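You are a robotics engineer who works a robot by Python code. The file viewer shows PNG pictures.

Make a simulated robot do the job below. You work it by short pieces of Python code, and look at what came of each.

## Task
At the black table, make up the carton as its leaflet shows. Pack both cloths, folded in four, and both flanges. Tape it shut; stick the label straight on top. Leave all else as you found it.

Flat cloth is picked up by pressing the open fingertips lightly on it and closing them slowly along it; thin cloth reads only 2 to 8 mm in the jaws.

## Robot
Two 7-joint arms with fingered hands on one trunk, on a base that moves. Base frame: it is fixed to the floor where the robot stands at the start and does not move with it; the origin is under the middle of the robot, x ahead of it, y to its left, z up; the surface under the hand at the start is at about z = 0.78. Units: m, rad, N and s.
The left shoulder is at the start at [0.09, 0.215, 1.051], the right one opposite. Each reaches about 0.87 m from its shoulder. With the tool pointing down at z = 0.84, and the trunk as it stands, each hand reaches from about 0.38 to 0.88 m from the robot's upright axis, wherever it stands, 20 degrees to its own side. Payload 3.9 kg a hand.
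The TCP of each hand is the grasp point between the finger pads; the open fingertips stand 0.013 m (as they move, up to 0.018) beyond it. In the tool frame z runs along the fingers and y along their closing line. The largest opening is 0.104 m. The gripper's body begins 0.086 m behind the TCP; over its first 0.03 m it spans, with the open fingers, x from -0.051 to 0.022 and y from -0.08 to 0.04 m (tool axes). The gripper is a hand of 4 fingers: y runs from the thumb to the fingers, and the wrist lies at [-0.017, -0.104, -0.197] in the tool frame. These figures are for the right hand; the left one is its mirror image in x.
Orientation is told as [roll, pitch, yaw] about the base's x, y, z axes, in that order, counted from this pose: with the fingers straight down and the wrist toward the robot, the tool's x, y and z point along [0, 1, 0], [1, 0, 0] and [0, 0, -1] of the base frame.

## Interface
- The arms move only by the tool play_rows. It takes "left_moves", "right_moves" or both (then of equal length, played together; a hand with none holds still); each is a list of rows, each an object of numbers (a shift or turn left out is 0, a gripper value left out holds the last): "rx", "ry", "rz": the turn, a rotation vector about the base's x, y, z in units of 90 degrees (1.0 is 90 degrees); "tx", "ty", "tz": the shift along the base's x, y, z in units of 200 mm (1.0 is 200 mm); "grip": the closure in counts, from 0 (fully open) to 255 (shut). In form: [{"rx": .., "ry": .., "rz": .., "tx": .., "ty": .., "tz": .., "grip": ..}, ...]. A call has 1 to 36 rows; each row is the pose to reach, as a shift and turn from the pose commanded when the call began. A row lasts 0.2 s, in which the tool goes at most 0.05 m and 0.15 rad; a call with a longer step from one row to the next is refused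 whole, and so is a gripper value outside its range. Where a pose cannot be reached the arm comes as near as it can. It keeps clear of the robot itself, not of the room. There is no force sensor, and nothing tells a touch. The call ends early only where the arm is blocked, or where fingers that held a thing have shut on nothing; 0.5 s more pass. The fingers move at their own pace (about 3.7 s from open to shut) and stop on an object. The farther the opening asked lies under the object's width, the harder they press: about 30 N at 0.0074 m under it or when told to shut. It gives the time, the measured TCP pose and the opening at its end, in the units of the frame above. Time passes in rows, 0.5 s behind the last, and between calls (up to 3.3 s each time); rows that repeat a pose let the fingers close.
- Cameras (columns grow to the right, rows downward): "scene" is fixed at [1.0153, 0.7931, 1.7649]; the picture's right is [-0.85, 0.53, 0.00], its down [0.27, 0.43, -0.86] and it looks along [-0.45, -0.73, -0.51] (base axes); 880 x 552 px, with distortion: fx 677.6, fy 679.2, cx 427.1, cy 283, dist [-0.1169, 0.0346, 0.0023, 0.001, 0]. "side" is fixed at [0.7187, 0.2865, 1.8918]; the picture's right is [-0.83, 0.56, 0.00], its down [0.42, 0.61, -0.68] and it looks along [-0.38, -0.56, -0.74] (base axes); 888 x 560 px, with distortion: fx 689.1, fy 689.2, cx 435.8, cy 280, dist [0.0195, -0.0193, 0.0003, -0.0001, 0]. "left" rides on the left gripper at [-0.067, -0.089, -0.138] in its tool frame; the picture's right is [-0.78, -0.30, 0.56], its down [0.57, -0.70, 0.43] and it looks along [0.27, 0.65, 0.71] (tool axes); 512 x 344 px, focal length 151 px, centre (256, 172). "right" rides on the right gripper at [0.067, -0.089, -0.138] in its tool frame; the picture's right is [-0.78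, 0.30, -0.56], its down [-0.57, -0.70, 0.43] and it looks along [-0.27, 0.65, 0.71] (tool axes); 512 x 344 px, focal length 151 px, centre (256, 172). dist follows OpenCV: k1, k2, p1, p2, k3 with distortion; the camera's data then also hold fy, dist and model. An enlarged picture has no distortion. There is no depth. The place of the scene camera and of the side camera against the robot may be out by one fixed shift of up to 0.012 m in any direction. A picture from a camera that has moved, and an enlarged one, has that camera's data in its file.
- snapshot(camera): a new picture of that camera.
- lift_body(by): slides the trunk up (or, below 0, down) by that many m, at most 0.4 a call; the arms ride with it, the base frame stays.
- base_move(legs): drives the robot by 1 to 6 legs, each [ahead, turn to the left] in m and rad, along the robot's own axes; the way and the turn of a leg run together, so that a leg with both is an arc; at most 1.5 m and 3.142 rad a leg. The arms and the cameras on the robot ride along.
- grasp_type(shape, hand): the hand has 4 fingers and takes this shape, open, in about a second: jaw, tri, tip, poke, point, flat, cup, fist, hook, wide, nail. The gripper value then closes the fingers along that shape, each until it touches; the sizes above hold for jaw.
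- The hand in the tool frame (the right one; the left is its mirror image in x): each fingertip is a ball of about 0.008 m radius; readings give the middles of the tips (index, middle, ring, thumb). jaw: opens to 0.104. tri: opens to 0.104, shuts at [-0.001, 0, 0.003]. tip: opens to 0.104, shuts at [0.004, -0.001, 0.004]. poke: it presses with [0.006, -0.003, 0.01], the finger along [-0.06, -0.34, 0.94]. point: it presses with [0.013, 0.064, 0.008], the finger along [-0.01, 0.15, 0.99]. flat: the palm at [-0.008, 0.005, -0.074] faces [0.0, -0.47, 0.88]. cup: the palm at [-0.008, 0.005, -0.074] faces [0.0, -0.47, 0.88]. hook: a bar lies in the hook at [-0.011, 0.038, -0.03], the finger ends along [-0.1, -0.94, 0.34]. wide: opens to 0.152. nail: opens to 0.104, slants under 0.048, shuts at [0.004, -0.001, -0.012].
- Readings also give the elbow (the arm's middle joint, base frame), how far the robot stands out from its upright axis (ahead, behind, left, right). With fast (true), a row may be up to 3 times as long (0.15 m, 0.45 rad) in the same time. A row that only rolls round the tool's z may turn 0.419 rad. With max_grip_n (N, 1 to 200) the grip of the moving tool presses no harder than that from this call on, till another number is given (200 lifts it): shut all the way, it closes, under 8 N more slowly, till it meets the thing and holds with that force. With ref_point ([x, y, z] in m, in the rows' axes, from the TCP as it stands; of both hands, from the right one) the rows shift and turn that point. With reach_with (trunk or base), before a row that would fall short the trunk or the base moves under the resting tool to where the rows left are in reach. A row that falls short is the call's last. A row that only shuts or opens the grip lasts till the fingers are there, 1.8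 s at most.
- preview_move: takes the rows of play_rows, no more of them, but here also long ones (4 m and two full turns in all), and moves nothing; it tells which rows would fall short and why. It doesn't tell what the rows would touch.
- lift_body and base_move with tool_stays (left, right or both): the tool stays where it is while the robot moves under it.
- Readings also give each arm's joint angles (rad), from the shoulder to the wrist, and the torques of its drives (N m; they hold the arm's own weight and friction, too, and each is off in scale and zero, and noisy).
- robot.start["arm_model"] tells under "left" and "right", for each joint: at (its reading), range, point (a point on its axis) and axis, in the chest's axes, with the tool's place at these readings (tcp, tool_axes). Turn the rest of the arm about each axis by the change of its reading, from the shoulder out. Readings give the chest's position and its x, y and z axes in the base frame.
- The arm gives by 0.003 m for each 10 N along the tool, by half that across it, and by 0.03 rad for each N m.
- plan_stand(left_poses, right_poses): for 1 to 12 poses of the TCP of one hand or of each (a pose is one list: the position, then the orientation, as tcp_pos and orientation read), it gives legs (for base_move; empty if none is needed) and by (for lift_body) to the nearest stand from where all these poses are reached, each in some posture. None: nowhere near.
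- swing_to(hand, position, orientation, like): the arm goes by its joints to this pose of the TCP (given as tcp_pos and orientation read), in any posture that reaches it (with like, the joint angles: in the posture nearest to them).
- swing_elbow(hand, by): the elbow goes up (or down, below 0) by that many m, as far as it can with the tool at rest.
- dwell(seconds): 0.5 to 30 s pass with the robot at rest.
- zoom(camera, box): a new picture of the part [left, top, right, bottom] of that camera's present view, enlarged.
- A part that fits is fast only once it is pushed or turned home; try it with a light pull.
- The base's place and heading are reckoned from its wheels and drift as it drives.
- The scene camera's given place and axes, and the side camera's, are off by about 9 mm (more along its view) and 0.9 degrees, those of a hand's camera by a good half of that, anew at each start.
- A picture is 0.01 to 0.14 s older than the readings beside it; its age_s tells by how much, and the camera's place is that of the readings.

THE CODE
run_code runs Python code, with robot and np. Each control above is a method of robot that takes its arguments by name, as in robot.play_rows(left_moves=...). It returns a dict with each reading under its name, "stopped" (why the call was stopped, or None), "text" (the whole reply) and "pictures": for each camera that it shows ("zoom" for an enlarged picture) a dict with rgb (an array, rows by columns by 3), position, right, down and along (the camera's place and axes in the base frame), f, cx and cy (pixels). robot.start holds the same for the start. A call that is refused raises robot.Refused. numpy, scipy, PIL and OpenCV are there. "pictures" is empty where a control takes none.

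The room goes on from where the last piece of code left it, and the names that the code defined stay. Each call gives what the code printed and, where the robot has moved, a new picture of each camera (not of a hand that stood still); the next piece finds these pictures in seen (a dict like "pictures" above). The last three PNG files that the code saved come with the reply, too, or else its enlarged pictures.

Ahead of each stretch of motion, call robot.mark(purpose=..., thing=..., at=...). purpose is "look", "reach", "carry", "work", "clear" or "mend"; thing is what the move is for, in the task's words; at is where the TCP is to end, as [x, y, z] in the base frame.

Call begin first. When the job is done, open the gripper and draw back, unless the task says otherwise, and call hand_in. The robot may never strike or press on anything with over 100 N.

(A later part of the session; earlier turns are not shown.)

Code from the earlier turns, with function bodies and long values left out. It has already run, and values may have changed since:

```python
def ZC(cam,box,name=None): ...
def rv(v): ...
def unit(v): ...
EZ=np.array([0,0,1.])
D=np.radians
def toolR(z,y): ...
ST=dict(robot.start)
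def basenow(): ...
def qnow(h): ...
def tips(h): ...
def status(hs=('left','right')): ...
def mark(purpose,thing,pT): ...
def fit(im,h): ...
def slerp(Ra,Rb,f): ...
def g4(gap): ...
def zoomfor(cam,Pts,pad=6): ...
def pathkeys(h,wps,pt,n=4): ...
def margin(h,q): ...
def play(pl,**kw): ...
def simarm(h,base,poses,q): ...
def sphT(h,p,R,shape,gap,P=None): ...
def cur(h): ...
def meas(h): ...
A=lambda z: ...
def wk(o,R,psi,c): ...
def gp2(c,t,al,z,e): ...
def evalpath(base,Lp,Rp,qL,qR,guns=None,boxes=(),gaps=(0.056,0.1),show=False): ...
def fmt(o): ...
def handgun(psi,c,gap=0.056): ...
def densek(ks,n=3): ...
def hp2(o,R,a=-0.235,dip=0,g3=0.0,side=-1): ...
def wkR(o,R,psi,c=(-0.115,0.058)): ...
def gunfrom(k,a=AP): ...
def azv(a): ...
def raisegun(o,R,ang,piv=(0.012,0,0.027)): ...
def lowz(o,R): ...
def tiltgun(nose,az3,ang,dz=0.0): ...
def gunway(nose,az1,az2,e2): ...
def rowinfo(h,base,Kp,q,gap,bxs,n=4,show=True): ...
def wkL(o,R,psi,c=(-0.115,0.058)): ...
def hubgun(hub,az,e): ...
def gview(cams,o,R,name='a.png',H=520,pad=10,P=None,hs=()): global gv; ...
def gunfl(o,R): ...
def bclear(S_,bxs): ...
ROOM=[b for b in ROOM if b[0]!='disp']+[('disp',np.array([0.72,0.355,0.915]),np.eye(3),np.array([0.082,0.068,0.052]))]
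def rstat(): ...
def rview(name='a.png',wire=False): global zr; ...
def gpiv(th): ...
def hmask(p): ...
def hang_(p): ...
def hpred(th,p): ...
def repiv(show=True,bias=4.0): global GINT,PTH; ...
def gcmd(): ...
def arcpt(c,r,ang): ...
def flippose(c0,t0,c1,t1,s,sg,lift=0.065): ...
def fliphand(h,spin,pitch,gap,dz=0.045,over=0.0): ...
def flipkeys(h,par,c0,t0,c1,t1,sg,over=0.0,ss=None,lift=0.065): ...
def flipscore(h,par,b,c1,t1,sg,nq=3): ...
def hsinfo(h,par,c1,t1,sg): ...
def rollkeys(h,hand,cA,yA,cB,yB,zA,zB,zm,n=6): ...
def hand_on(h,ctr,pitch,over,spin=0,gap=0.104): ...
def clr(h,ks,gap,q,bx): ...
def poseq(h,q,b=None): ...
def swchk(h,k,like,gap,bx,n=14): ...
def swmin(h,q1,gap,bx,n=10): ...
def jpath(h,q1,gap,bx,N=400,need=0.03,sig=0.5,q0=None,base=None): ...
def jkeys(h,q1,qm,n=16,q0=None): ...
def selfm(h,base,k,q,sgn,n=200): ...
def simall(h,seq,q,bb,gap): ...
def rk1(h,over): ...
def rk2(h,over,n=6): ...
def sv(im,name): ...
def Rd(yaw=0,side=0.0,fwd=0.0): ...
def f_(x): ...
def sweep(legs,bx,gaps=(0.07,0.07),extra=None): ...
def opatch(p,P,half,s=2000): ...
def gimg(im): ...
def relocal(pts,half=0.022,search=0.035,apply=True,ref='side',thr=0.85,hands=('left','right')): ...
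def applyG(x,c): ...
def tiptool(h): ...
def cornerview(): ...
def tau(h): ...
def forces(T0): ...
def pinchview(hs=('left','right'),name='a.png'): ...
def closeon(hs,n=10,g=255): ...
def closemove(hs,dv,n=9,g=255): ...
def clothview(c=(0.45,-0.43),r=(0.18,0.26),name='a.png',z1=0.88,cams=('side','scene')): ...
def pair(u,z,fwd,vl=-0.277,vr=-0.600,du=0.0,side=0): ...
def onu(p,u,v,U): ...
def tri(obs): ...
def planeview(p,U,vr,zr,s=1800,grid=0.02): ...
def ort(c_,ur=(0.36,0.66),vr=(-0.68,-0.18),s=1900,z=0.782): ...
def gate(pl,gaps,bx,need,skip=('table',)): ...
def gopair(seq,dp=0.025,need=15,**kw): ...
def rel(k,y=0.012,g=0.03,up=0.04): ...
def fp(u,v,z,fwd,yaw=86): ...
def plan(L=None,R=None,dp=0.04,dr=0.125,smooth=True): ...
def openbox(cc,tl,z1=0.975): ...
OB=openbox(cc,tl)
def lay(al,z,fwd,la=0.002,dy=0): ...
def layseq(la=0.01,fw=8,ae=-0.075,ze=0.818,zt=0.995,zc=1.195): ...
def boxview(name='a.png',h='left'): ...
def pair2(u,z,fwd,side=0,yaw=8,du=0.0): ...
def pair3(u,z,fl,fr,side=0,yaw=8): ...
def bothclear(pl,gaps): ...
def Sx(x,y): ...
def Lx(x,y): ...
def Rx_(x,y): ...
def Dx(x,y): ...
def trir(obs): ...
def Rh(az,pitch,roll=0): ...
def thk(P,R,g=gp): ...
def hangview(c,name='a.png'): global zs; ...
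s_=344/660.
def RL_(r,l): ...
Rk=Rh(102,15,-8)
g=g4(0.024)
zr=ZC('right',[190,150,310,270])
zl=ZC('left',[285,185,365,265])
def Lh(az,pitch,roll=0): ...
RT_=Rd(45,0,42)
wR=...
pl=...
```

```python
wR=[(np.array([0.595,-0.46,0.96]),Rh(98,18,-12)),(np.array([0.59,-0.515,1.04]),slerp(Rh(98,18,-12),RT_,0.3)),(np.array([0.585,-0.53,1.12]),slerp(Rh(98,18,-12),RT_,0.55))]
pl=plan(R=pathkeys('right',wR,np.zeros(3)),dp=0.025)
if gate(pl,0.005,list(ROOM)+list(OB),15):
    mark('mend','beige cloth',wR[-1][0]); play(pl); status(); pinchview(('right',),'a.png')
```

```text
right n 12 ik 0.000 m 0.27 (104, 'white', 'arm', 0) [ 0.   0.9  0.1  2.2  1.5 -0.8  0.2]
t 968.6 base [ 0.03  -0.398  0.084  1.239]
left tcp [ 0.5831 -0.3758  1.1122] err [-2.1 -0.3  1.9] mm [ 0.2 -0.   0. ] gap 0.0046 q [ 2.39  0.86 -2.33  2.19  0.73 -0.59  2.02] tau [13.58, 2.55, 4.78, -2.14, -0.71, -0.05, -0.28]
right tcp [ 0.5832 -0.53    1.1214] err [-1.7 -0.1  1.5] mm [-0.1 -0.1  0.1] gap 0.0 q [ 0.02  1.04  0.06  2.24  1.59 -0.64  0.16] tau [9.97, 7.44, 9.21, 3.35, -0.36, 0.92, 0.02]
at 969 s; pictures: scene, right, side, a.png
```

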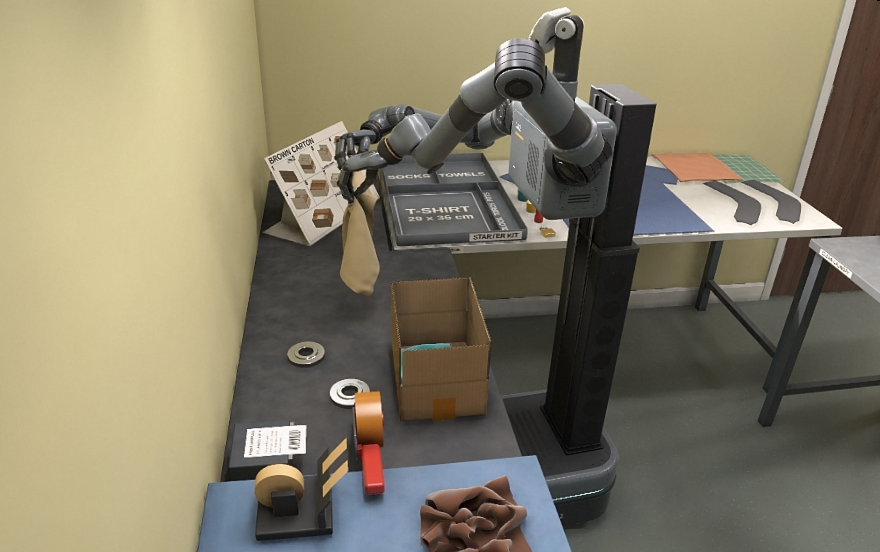

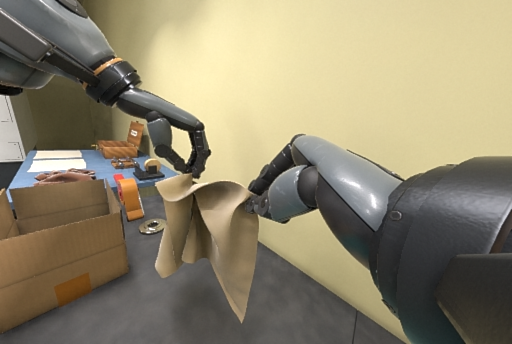

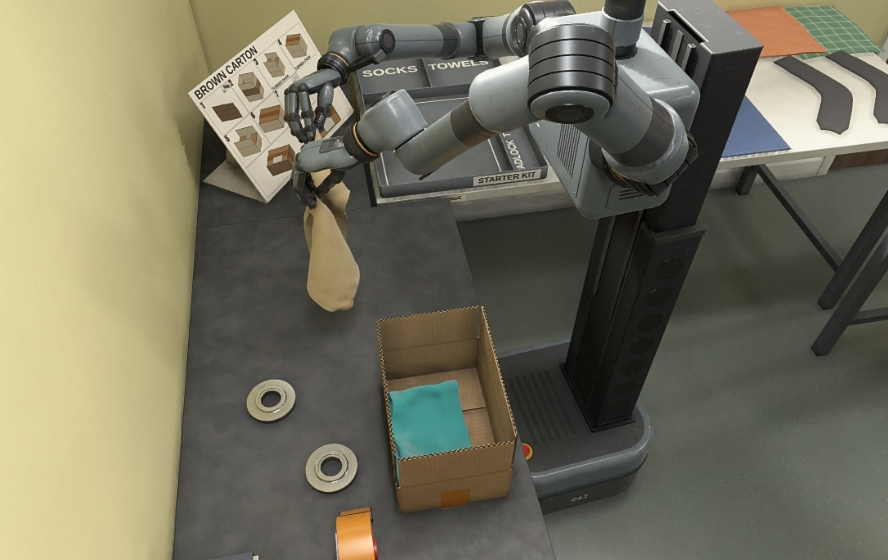

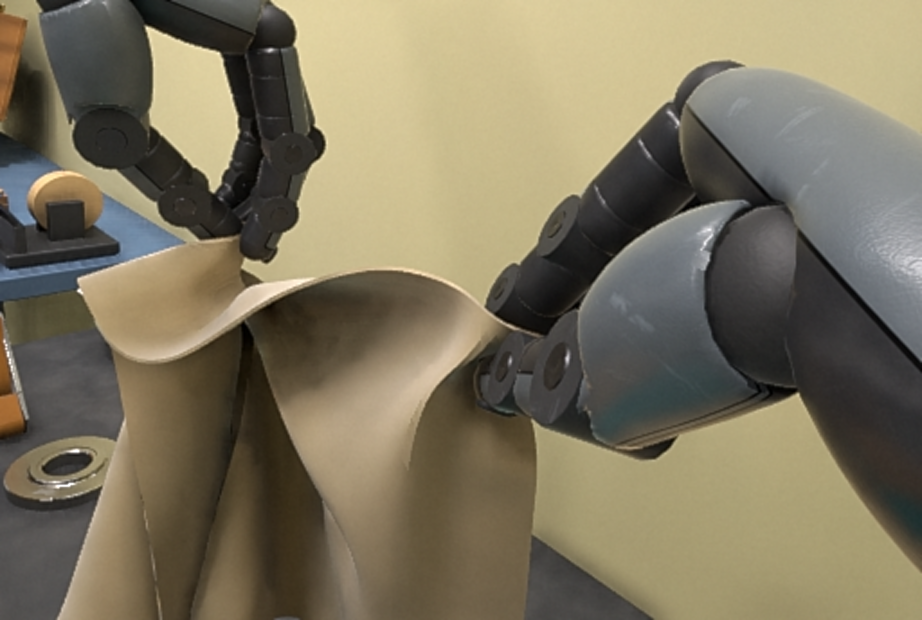

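```python
R0_=cur('left')[1]; RT_=Rd(50,0,48)
wR=[(np.array([0.585,-0.515,1.17]),slerp(cur('right')[1],RT_,0.25)),(np.array([0.585,-0.50,1.22]),slerp(cur('right')[1],RT_,0.5)),(np.array([0.585,-0.495,1.30]),slerp(cur('right')[1],RT_,0.8)),(np.array([0.585,-0.49,1.37]),RT_)]
KL=(np.array([0.545,-0.35,1.04]),slerp(R0_,Lh(-40,20,0),0.45))
wL=[(np.array([0.585,-0.378,1.08]),R0_,225),(np.array([0.585,-0.372,1.075]),R0_,g4(0.028)),(np.array([0.565,-0.355,1.06]),slerp(R0_,KL[1],0.5),g4(0.04)),KL+(g4(0.04),)]
pl=plan(pathkeys('left',wL,np.zeros(3)),pathkeys('right',wR,np.zeros(3)),dp=0.022)
print(bothclear(pl,{'left':0.04,'right':0.005}))
if gate(pl,{'left':0.04,'right':0.005},list(ROOM)+list(OB),15):
    mark('mend','beige cloth',wR[-1][0]); play(pl); status()
```

```text
(96, 'f0', 'f0', 2)
left n 13 ik 0.000 m 0.15 (105, 'wallR', 'arm', 12) [ 1.2  1.1 -1.6  2.4 -0.  -1.1  2.4]
right n 13 ik 0.000 m 0.17 (204, 'white', 'arm', 0) [ 0.6  1.2  0.1  2.3  1.4 -0.8  0.3]
t 974.4 base [ 0.031 -0.398  0.084  1.238]
left tcp [ 0.5422 -0.3498  1.0429] err [-2.9  0.3  2.9] mm [ 0.3 -0.1  0.2] gap 0.0392 q [ 1.6   1.13 -2.01  2.37 -0.03 -1.08  2.66] tau [12.72, 2.62, 6.14, 3.53, -1.34, -0.07, -0.25]
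right tcp [ 0.5835 -0.4899  1.3711] err [-1.5  0.1  1.2] mm [-0.1 -0.1 -0.1] gap 0.0 q [ 0.61  1.28  0.04  2.25  1.46 -0.74  0.31] tau [11.38, 7.06, 9.07, -0.38, -0.91, 1.22, 0.1]
at 975 s; pictures: scene, right, left, side
```

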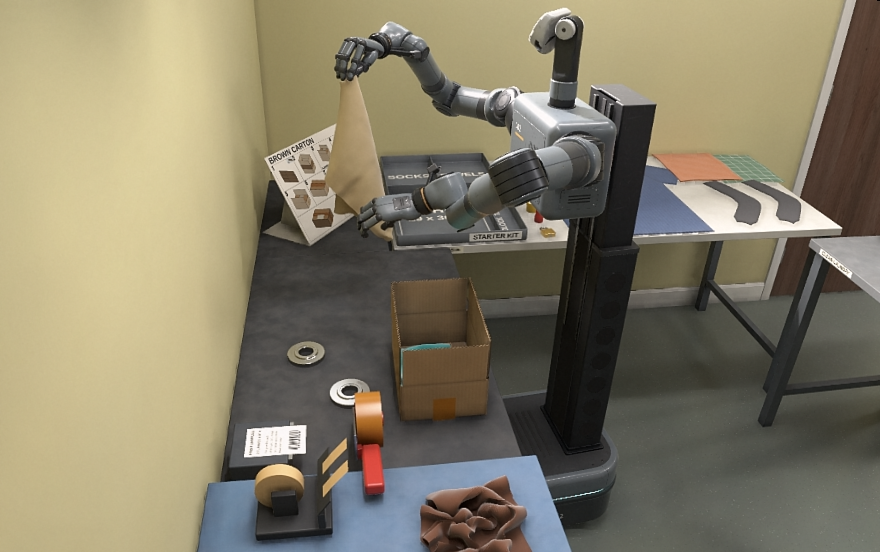

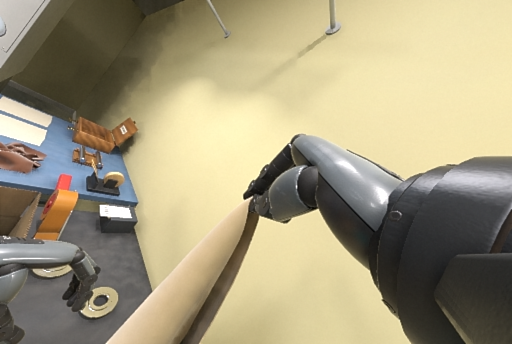

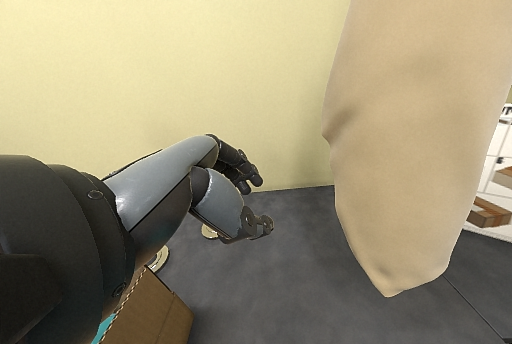

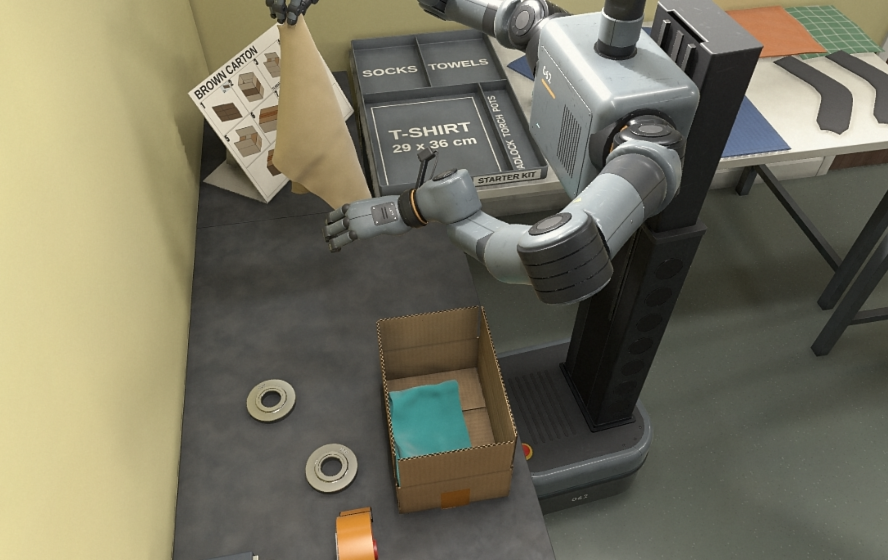

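```python
P=np.array([[0.56+a*0.11,-0.50+b*0.08,z] for a in(-1,1) for b in(-1,1) for z in (0.88,1.16)])
zs={c_:zoomfor(c_,P,pad=2) for c_ in ('scene','side')}; zs['left']=ZC('left',[290,90,500,320]); zs['right']=ZC('right',[60,200,290,344])
sv(np.hstack([fit(A(zs[c_]),620) for c_ in ('scene','side')]),'a.png'); sv(np.hstack([fit(A(zs[c_]),620) for c_ in ('left','right')]),'b.png')
```

```text
at 981 s; pictures: a.png, b.png
```

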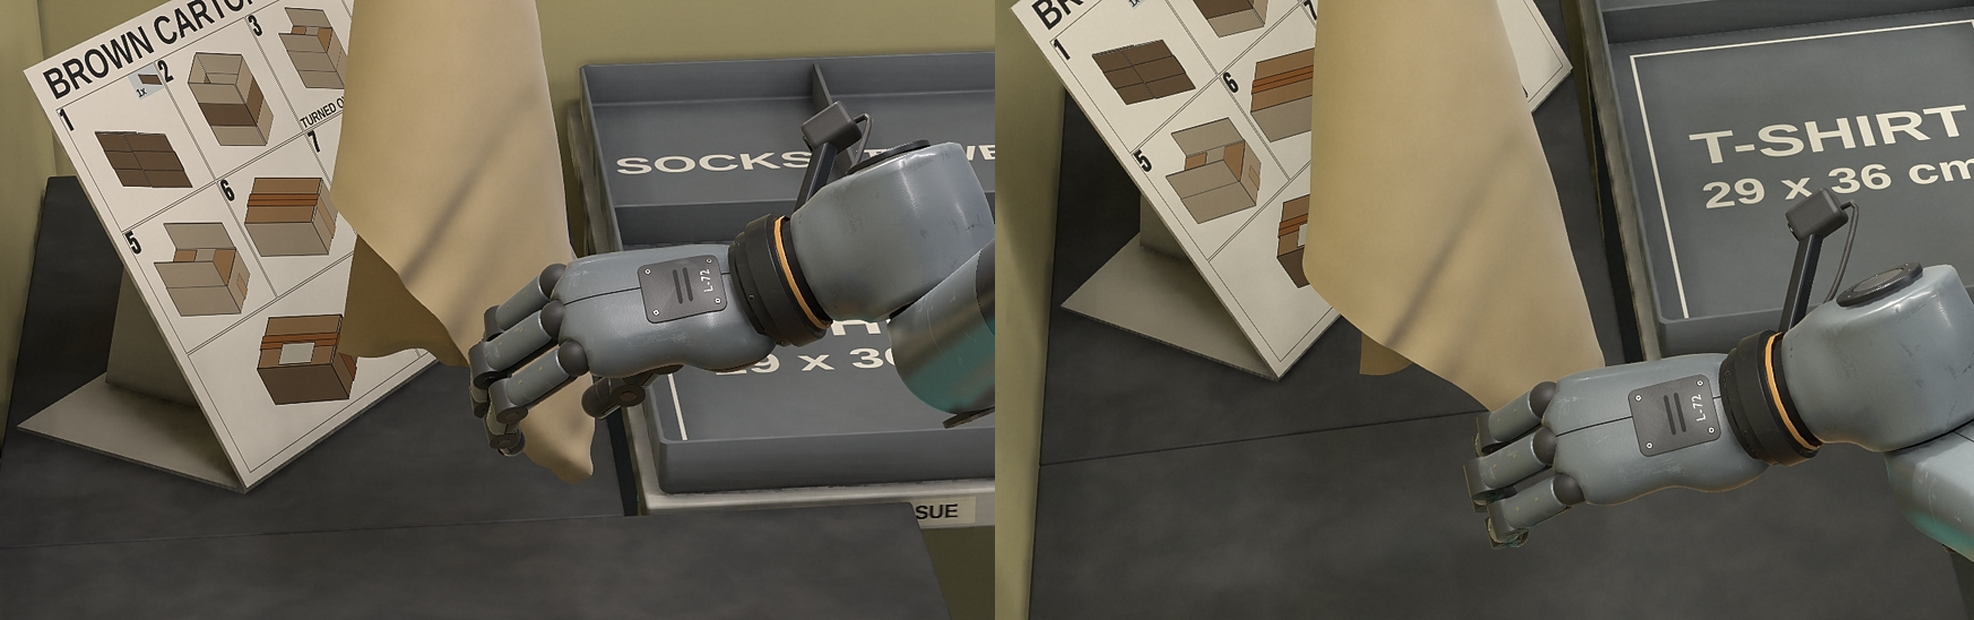

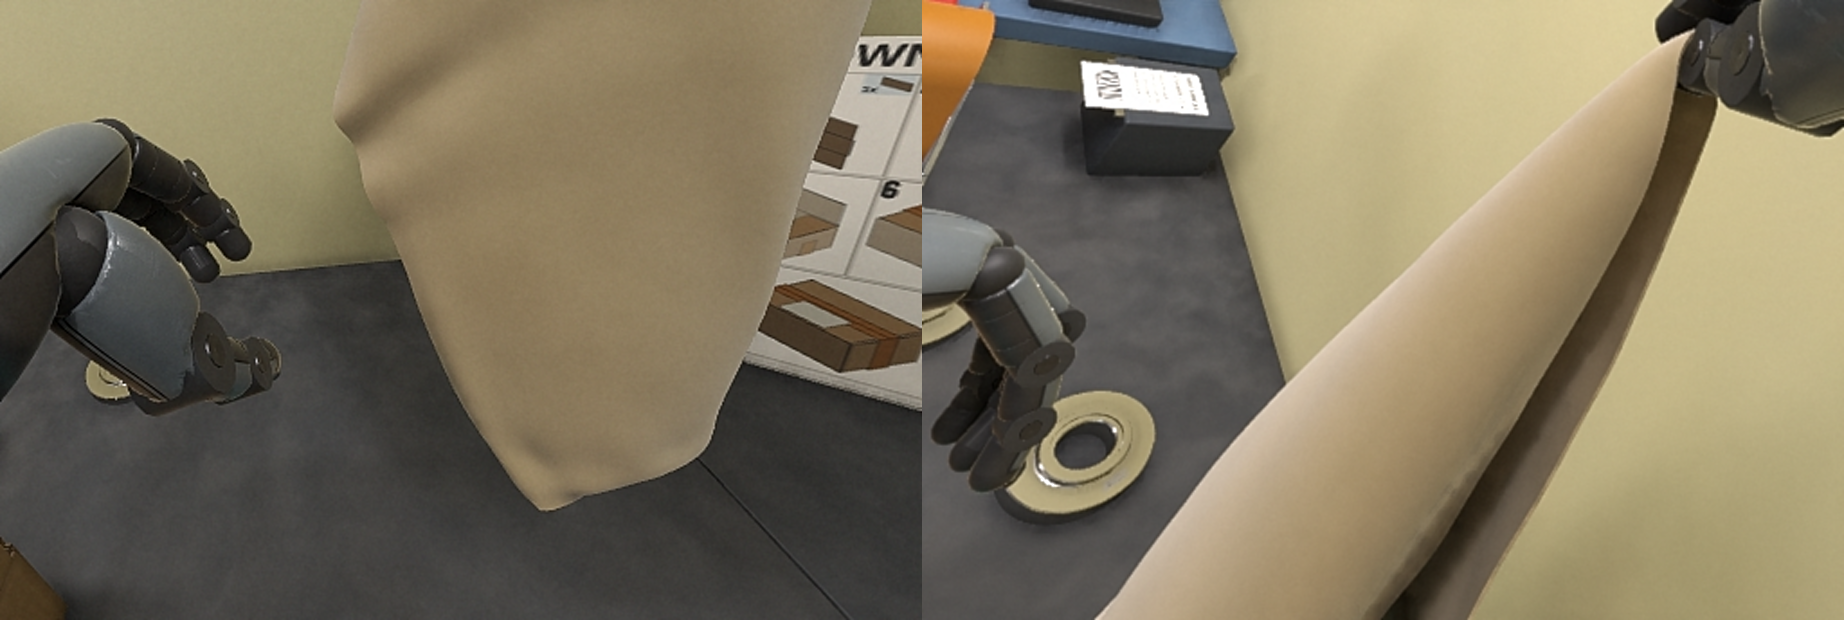

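```python
def pk_(c_,x,y,H=620,x0=0): s=A(zs[c_]).shape[0]/H; return (zs[c_],(x-x0)*s,y*s)
print('dark corner',trir([pk_('scene',345,357),pk_('side',1360,375,x0=995)]))
print('lowest',trir([pk_('scene',575,483),pk_('left',545,510)]))
print('bend',trir([pk_('scene',332,195),pk_('left',335,122),pk_('side',1305,275,x0=995)]))
print('r-bend',trir([pk_('scene',597,425),pk_('left',708,448)]))
print(meas('right')[0])
```

```text
dark corner (array([ 0.6449, -0.4949,  0.9979]), [array([5.2, 0.9]), array([-5.3, -0.4])])
lowest (array([ 0.5182, -0.4992,  0.9069]), [array([5.5, 3.4]), array([-0.3, -5.2])])
bend (array([ 0.6482, -0.4286,  1.107 ]), [array([ 2.4, 25.3]), array([ 12.6, -27.4]), array([13.6, 22.7])])
r-bend (array([ 0.5141, -0.5646,  0.9269]), [array([-16.5, -17.7]), array([-2. , 19.2])])
[ 0.5835 -0.4899  1.3711]
at 981 s; pictures: none, as the robot has not moved
```

```python
for yw,sd,fw in [(135,0,10),(135,25,20),(135,40,20),(125,30,30)]:
  for PR in ([0.57,-0.52,1.36],):
    k=(np.array(PR),Rd(yw,sd,fw)); pl=plan(R=[k],dp=0.03); rs=simarm('right',basenow(),[k_[:2] for k_ in pl['right']],qnow('right'))
    print(yw,sd,fw,len(rs),'ik %.3f m %.2f'%(max(r[1] for r in rs),margin('right',rs[-1][0])),np.round(rs[-1][0],2),np.round(rs[-1][3][3],2),np.round(k[1][:,2],2))
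for az,pt,rl in [(-90,35,0),(-75,30,10),(-90,25,20),(-105,35,10)]:
    k=(np.array([0.575,-0.41,1.0]),Lh(az,pt,rl)); pl=plan(L=[k],dp=0.03); rs=simarm('left',basenow(),[k_[:2] for k_ in pl['left']],qnow('left'))
    print(az,pt,rl,len(rs),'ik %.3f m %.2f'%(max(r[1] for r in rs),margin('left',rs[-1][0])),np.round(rs[-1][0],2),np.round(rs[-1][3][3],2),bclear(sphT('left',*k,'jaw',0.04,rs[-1][3]),list(OB)),np.round([r[0][5] for r in rs],1))
```

```text
135 0 10 14 ik 0.015 m 0.05 [ 1.99  1.07 -1.36  1.08  2.81 -1.96 -1.36] [ 0.35 -0.73  1.41] [-0.12  0.12 -0.98]
135 25 20 12 ik 0.000 m 0.07 [ 1.27  0.89 -0.1   1.34  2.3  -1.94 -1.11] [ 0.39 -0.75  1.26] [ 0.08  0.52 -0.85]
135 40 20 12 ik 0.000 m 0.26 [ 1.07  0.9   0.07  1.57  2.23 -1.75 -1.2 ] [ 0.37 -0.77  1.21] [ 0.27  0.64 -0.72]
125 30 30 10 ik 0.000 m 0.31 [ 1.04  0.88  0.09  1.56  2.24 -1.7  -0.98] [ 0.37 -0.77  1.2 ] [ 0.16  0.64 -0.75]
-90 35 0 6 ik 0.000 m 0.54 [ 1.01  1.02 -1.46  1.97  0.03 -0.31  2.45] [0.28 0.04 1.18] (42, 'wallR', 'arm') [-1.  -0.8 -0.7 -0.5 -0.4 -0.3]
-75 30 10 6 ik 0.000 m 0.33 [ 0.74  0.94 -1.29  1.96 -0.43 -0.47  2.67] [0.25 0.04 1.12] (21, 'wallR', 'arm') [-1.  -0.9 -0.8 -0.7 -0.5 -0.5]
-90 25 20 8 ik 0.000 m 0.58 [ 0.5   0.77 -0.96  1.7  -0.55  0.16  2.42] [0.22 0.01 1.06] (-24, 'wallR', 'arm') [-1.  -0.8 -0.7 -0.5 -0.3 -0.1  0.1  0.2]
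-105 35 10 8 ik 0.000 m 0.75 [ 1.06  0.98 -1.5   1.74  0.01  0.18  2.25] [0.3  0.03 1.18] (14, 'wallR', 'arm') [-1.  -0.8 -0.6 -0.4 -0.2 -0.1  0.1  0.2]
at 981 s; pictures: none, as the robot has not moved
```

```python
pl=plan([(np.array([0.585,-0.345,1.06]),Lh(-80,35,0))],[(np.array([0.57,-0.52,1.39]),Rd(135,38,20))],dp=0.03,dr=0.08)
if gate(pl,{'left':0.04,'right':0.005},list(ROOM)+list(OB),15):
    mark('mend','beige cloth',[0.57,-0.52,1.39]); play(pl); status()
```

```text
left n 18 ik 0.000 m 0.16 (97, 'wallR', 'arm', 10) [ 0.8  1.2 -1.1  2.2  0.4 -0.5  2.2]
right n 18 ik 0.000 m 0.20 (239, 'wall', 'arm', 17) [ 1.2  0.9  0.   1.5  2.2 -1.8 -1.2]
t 987.8 base [ 0.031 -0.398  0.084  1.239]
left tcp [ 0.5829 -0.3452  1.0626] err [-2.1 -0.1  2.5] mm [ 0.1  0.  -0. ] gap 0.0392 q [ 1.14  1.28 -1.51  2.15  0.06 -0.4   2.61] tau [13.8, 4.39, 8.01, 4.35, -0.88, 0.46, -0.28]
right tcp [ 0.5679 -0.5197  1.3914] err [-2.1  0.3  1.4] mm [0.1 0.2 0.1] gap 0.0 q [ 1.19  0.9   0.04  1.47  2.25 -1.8  -1.15] tau [16.68, 6.78, 5.5, 1.87, 0.22, 0.91, 0.07]
at 988 s; pictures: scene, right, left, side
```

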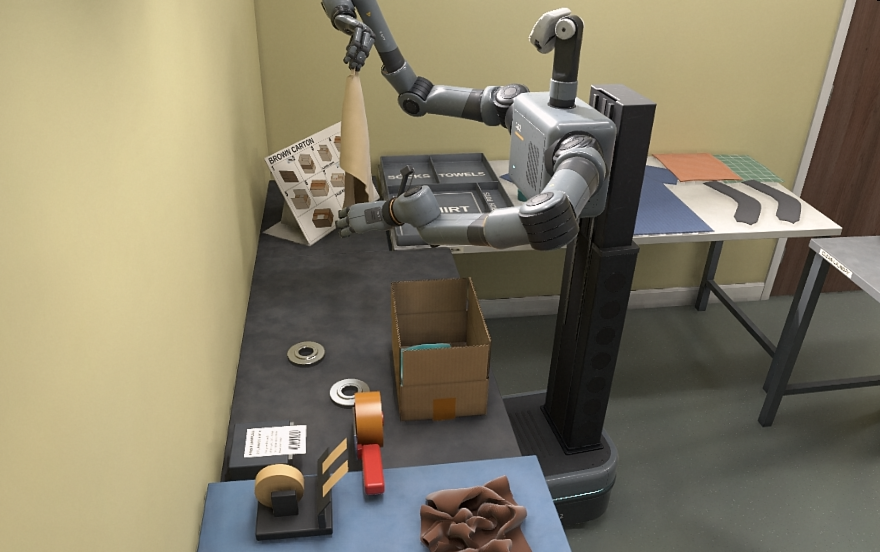

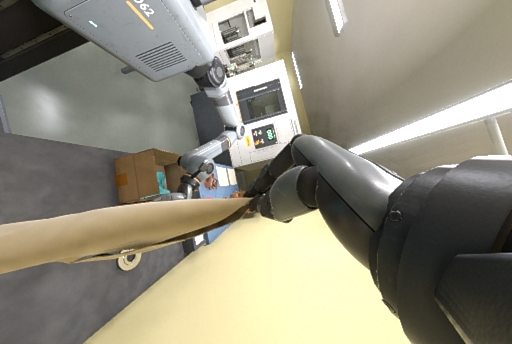

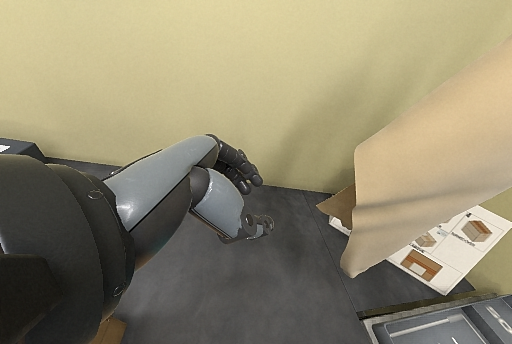

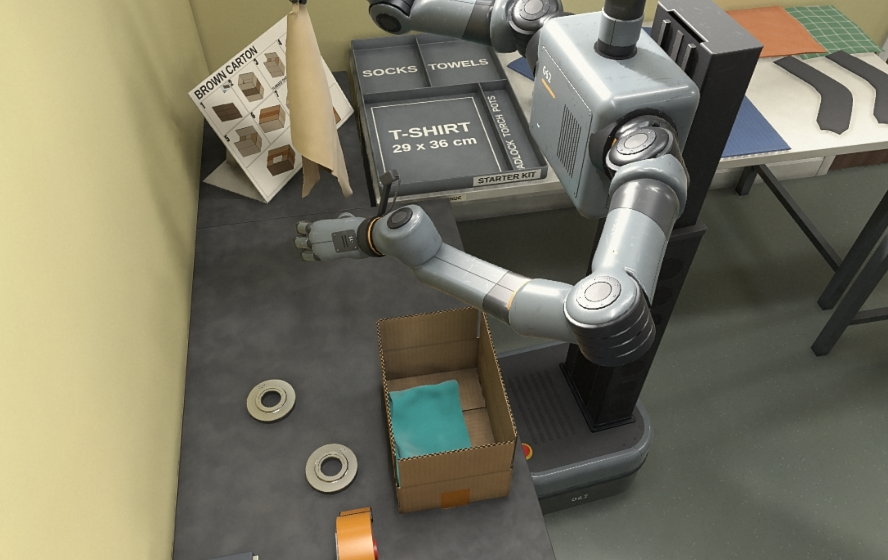

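```python
P=np.array([[0.57+a*0.11,-0.50+b*0.08,z] for a in(-1,1) for b in(-1,1) for z in (0.90,1.17)])
zs={c_:zoomfor(c_,P,pad=2) for c_ in ('scene','side')}; zs['left']=ZC('left',[200,90,440,310])
sv(np.hstack([fit(A(zs[c_]),620) for c_ in ('scene','side')]),'a.png'); sv(fit(A(zs['left']),620),'b.png')
```

```text
at 991 s; pictures: a.png, b.png
```

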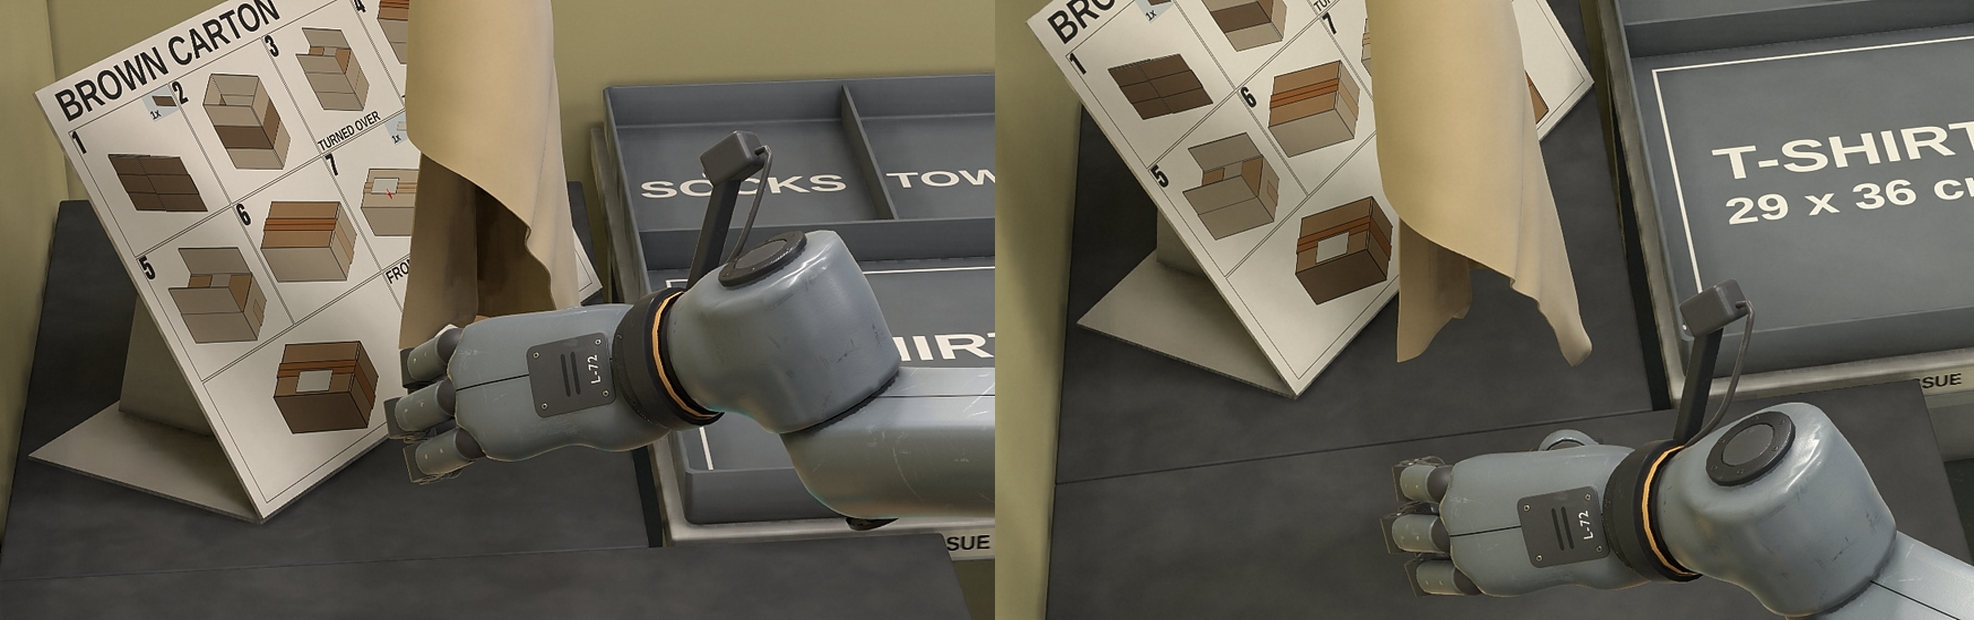

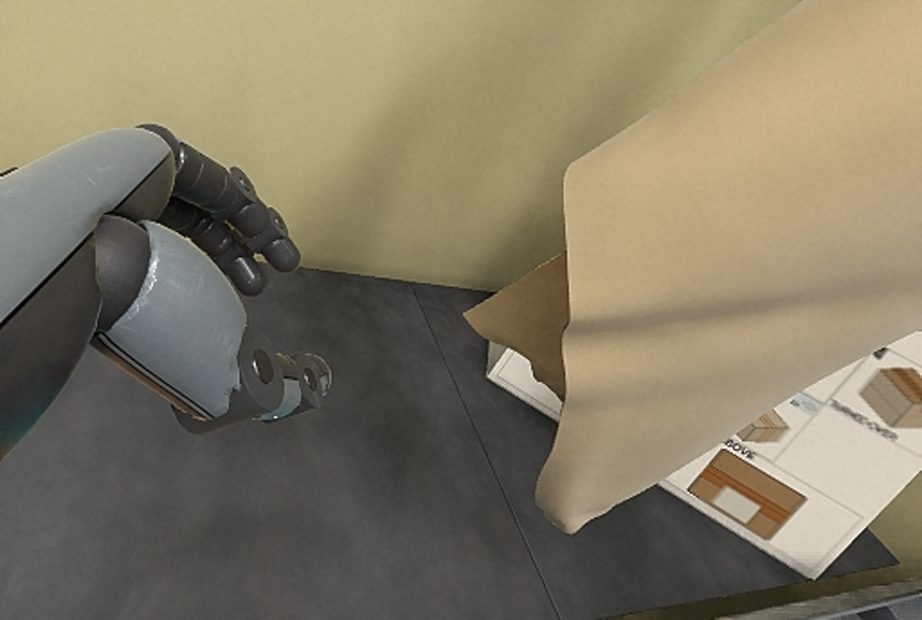

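```python
oc=[pk_('side',1398,362,x0=995),pk_('left',463,314)]; cn,_=trir(oc); print('corner',trir(oc))
print('short',trir([pk_('side',1422,352,x0=995),pk_('left',490,341)]),trir([pk_('side',1450,318,x0=995),pk_('left',530,360)]))
print('long',trir([pk_('side',1399,260,x0=995),pk_('left',565,252)]))
print('bend',trir([pk_('side',1388,205,x0=995),pk_('left',570,165),pk_('scene',408,135)]))
KL=(cn+np.array([-0.004,0.035,0.028]),Lh(-95,28,0),g4(0.034))
pl=plan(L=[KL],dp=0.03)
if gate(pl,0.04,list(ROOM)+list(OB),15):
    mark('mend','beige cloth',KL[0]); play(pl); status(('left',)); print(np.round(tips('left'),4))
    zs={c_:zoomfor(c_,cn+np.array([[a*0.06,b*0.06,z] for a in(-1,1) for b in(-1,1) for z in (-0.04,0.06)]),pad=2) for c_ in ('side',)}; zs['left']=ZC('left',[215,150,365,280])
    sv(np.hstack([fit(A(zs[c_]),620) for c_ in ('left','side')]),'a.png')
```

```text
corner (array([ 0.6278, -0.4921,  1.0214]), [array([-0.3, -1.9]), array([-0.9,  0.4])])
short (array([ 0.6149, -0.5129,  1.0111]), [array([-0.6, -4.2]), array([-2.2,  0.8])]) (array([ 0.5965, -0.5266,  1.0209]), [array([-0.1, -3. ]), array([-1.8,  0.4])])
long (array([ 0.6148, -0.4934,  1.0946]), [array([ 1.9, -8.2]), array([-6.1,  0.9])])
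bend (array([ 0.6163, -0.4608,  1.1484]), [array([-2. ,  1.2]), array([ 8.3, -4.9]), array([1.5, 9.9])])
left n 5 ik 0.000 m 0.40 (81, 'wallR', 'arm', 1) [ 1.1  0.9 -1.4  1.8  0.4 -0.2  2.2]
t 992.5 base [ 0.031 -0.398  0.084  1.239]
left tcp [ 0.6214 -0.4571  1.0507] err [-2.4  0.1  1.4] mm [ 0.3 -0.3  0.1] gap 0.0311 q [ 1.17  0.88 -1.48  1.76  0.14 -0.13  2.49] tau [16.62, 3.26, 10.19, 3.76, -0.71, 0.6, -0.35]
[[ 0.6445 -0.4666  1.0578]
 [ 0.6465 -0.4569  1.0391]
 [ 0.6471 -0.4439  1.0225]
 [ 0.5971 -0.4577  1.0484]]
at 994 s; pictures: scene, left, side, a.png
```

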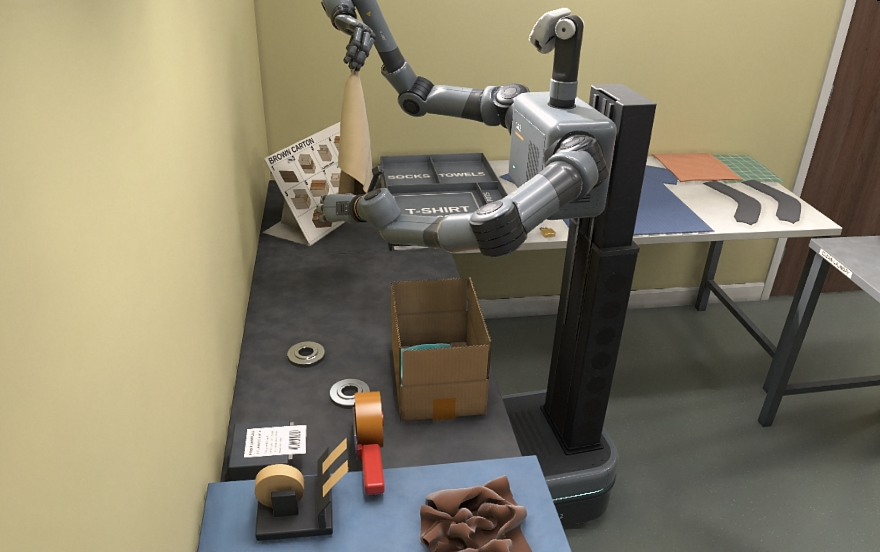

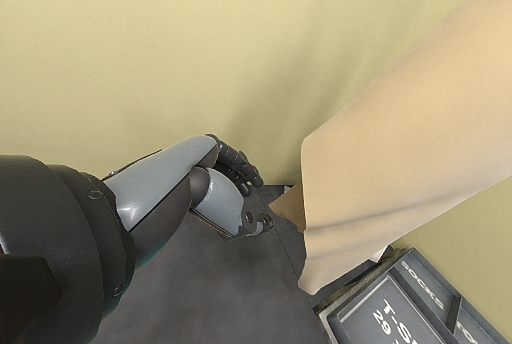

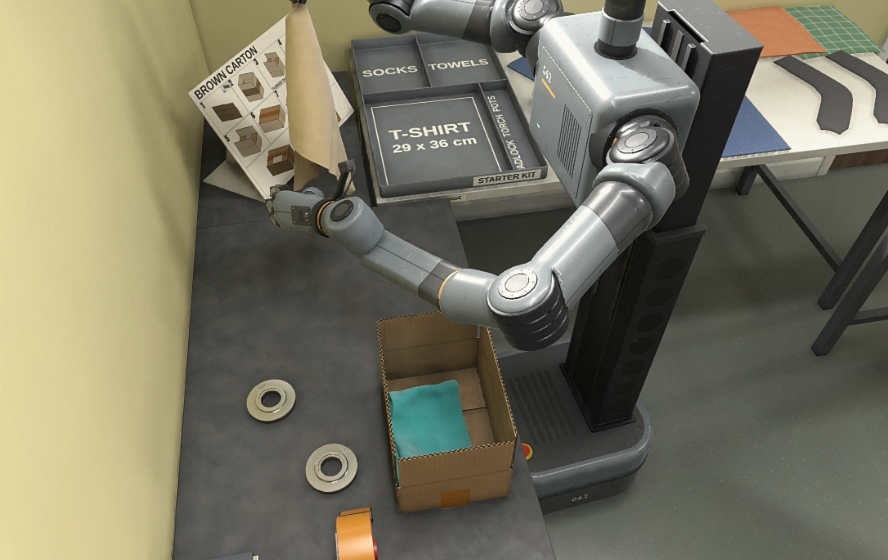

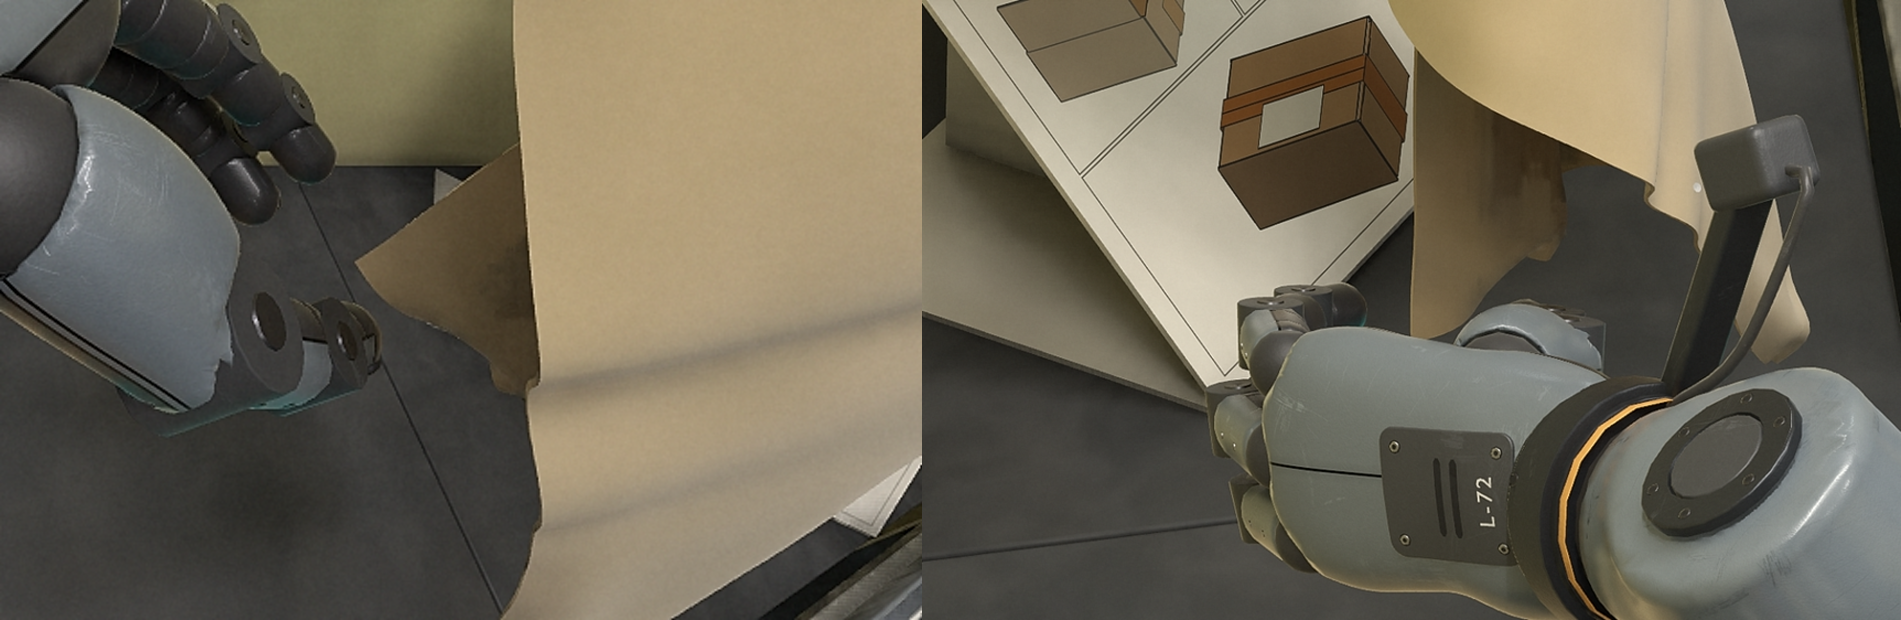

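```python
print(trir(oc+[pk_('left',356,263)]),trir(oc[1:]+[pk_('left',356,263)]))
cn=tri(oc+[pk_('left',356,263)]); tg=cn+np.array([-0.011,-0.017,0.016])+np.array([0.0024,0,-0.0014])
g=g4(0.034); Rk=Lh(-102,25,0)
pl=plan(L=[(tg+np.array([0.004,0.022,0.004]),Rk,g),(tg,Rk,g)],dp=0.014)
if gate(pl,0.04,list(ROOM)+list(OB),15):
    mark('mend','beige cloth',tg); play(pl); a1=fit(A(ZC('left',[215,150,365,280])),560)
    closemove(['left'],{'left':[0,0,0]},n=7); print(ST['left_finger_gap']); status(('left',))
    sv(np.hstack([a1,fit(A(ZC('left',[215,150,365,280])),560)]),'a.png')
```

```text
(array([ 0.6294, -0.4944,  1.0222]), [array([-3.4, -5. ]), array([ 0.4, -0.9]), array([-4.6,  7.5])]) (array([ 0.6504, -0.5244,  0.9951]), [array([-0., -0.]), array([0., 0.])])
left n 6 ik 0.000 m 0.59 (82, 'wallR', 'arm', 0) [ 1.2  0.7 -1.5  1.6  0.5 -0.   2.2]
0.0032
t 998.4 base [ 0.031 -0.398  0.084  1.239]
left tcp [ 0.618  -0.5119  1.0381] err [-2.6 -0.2  1.7] mm [ 0.1 -0.2  0.1] gap 0.0032 q [ 1.17  0.71 -1.49  1.59  0.18 -0.01  2.43] tau [17.7, 2.78, 8.7, 4.18, -0.55, 0.87, -0.28]
at 998 s; pictures: scene, left, side, a.png
```

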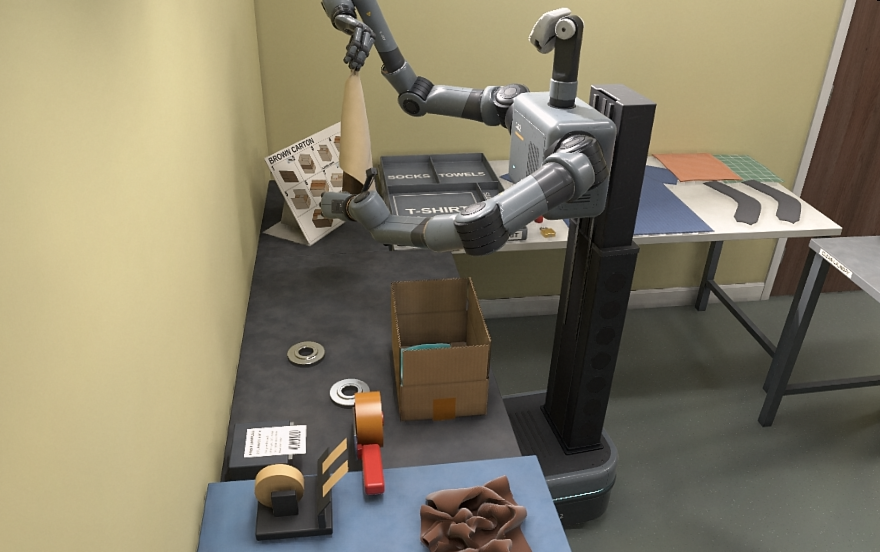

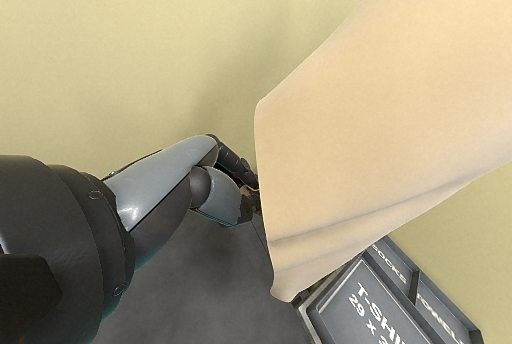

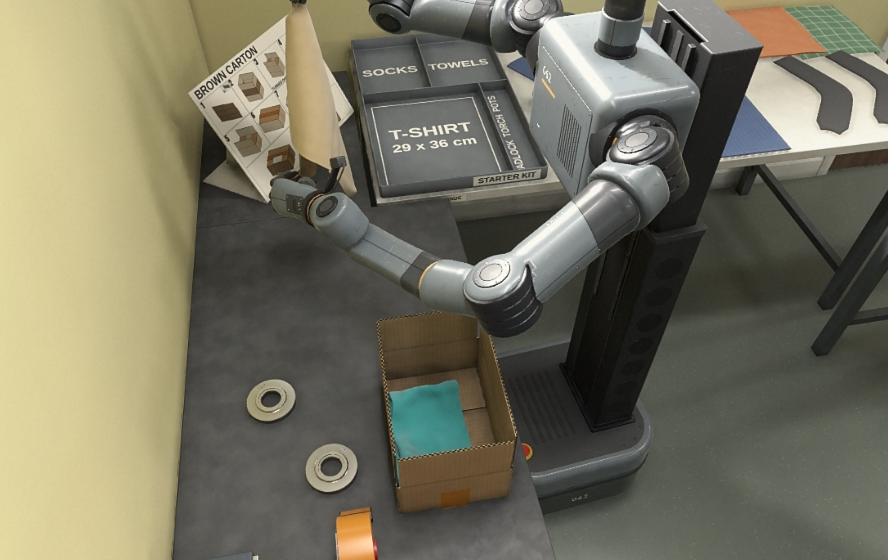

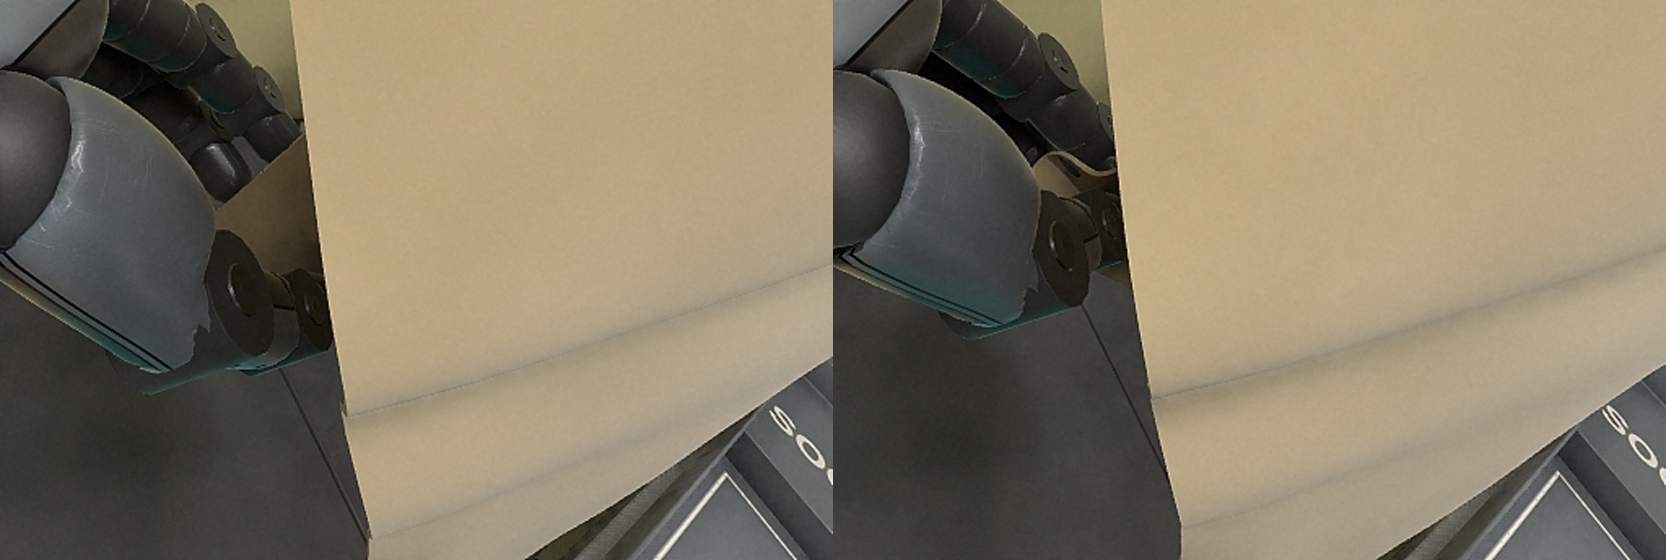

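```python
pL,RL=cur('left'); pR,RR=cur('right')
EL=(np.array([0.575,-0.292,1.10]),Rd(0,0,18)); ER=(np.array([0.575,-0.628,1.10]),Rd(8,0,18))
wL=[];wR=[]
for w_ in (0.25,0.5,0.75,1):
    m=(pL+pR)/2*(1-w_)+(EL[0]+ER[0])/2*w_; d0=unit(pR-pL); d1=unit(ER[0]-EL[0]); d=unit(d0*(1-w_)+d1*w_); L_=0.336-0.025*np.sin(np.pi*w_)
    wL.append((m-d*L_/2,slerp(RL,EL[1],w_))); wR.append((m+d*L_/2,slerp(RR,ER[1],w_)))
pl=plan(pathkeys('left',wL,np.zeros(3)),pathkeys('right',wR,np.zeros(3)),dp=0.03,dr=0.11)
print(max(np.linalg.norm(a[0]-b[0]) for a,b in zip(pl['left'],pl['right'])),bothclear(pl,{'left':0.005,'right':0.005}))
for h in pl: print(np.round([r[0][4:] for r in simarm(h,basenow(),[k[:2] for k in pl[h]],qnow(h))][::3],1).tolist())
if gate(pl,0.005,list(ROOM)+list(OB),15):
    mark('mend','beige cloth',EL[0]); play(pl); status()
```

```text
0.3521080730537335 (180, 'cam', 'cam', 19)
[[0.2, -0.0, 2.4], [0.4, -0.2, 2.2], [0.4, -0.4, 2.1], [0.5, -0.6, 2.0], [0.5, -0.8, 1.8], [0.6, -1.0, 1.8], [0.5, -1.2, 1.7]]
[[2.2, -1.8, -1.1], [2.2, -1.5, -0.9], [2.0, -1.3, -0.7], [1.8, -1.1, -0.4], [1.5, -1.0, -0.1], [1.0, -1.0, 0.4], [0.7, -0.9, 1.0]]
left n 20 ik 0.000 m 0.15 (88, 'wallR', 'arm', 0) [ 1.5  1.2 -1.5  2.4  0.5 -1.3  1.7]
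right n 20 ik 0.000 m 0.05 (246, 'wall', 'arm', 0) [-0.1  1.5 -0.   2.5  0.6 -0.9  1.1]
t 1003.0 base [ 0.031 -0.398  0.084  1.239]
left tcp [ 0.5723 -0.2922  1.1012] err [-2.5 -0.4  1.7] mm [ 0.3  0.1 -0. ] gap 0.0007 q [ 2.13  1.14 -2.2   2.37  0.56 -1.    2.04] tau [13.09, 1.04, 6.04, -0.94, -1.09, -0.08, -0.26]
right tcp [ 0.5737 -0.6289  1.1024] err [-1.7 -0.4  1.4] mm [ 0.1 -0.3  0.1] gap 0.0 q [-0.02  1.18 -0.01  2.46  0.61 -1.17  0.84] tau [7.79, 7.71, 8.89, 2.26, -1.2, 0.65, -0.01]
at 1003 s; pictures: scene, right, left, side
```

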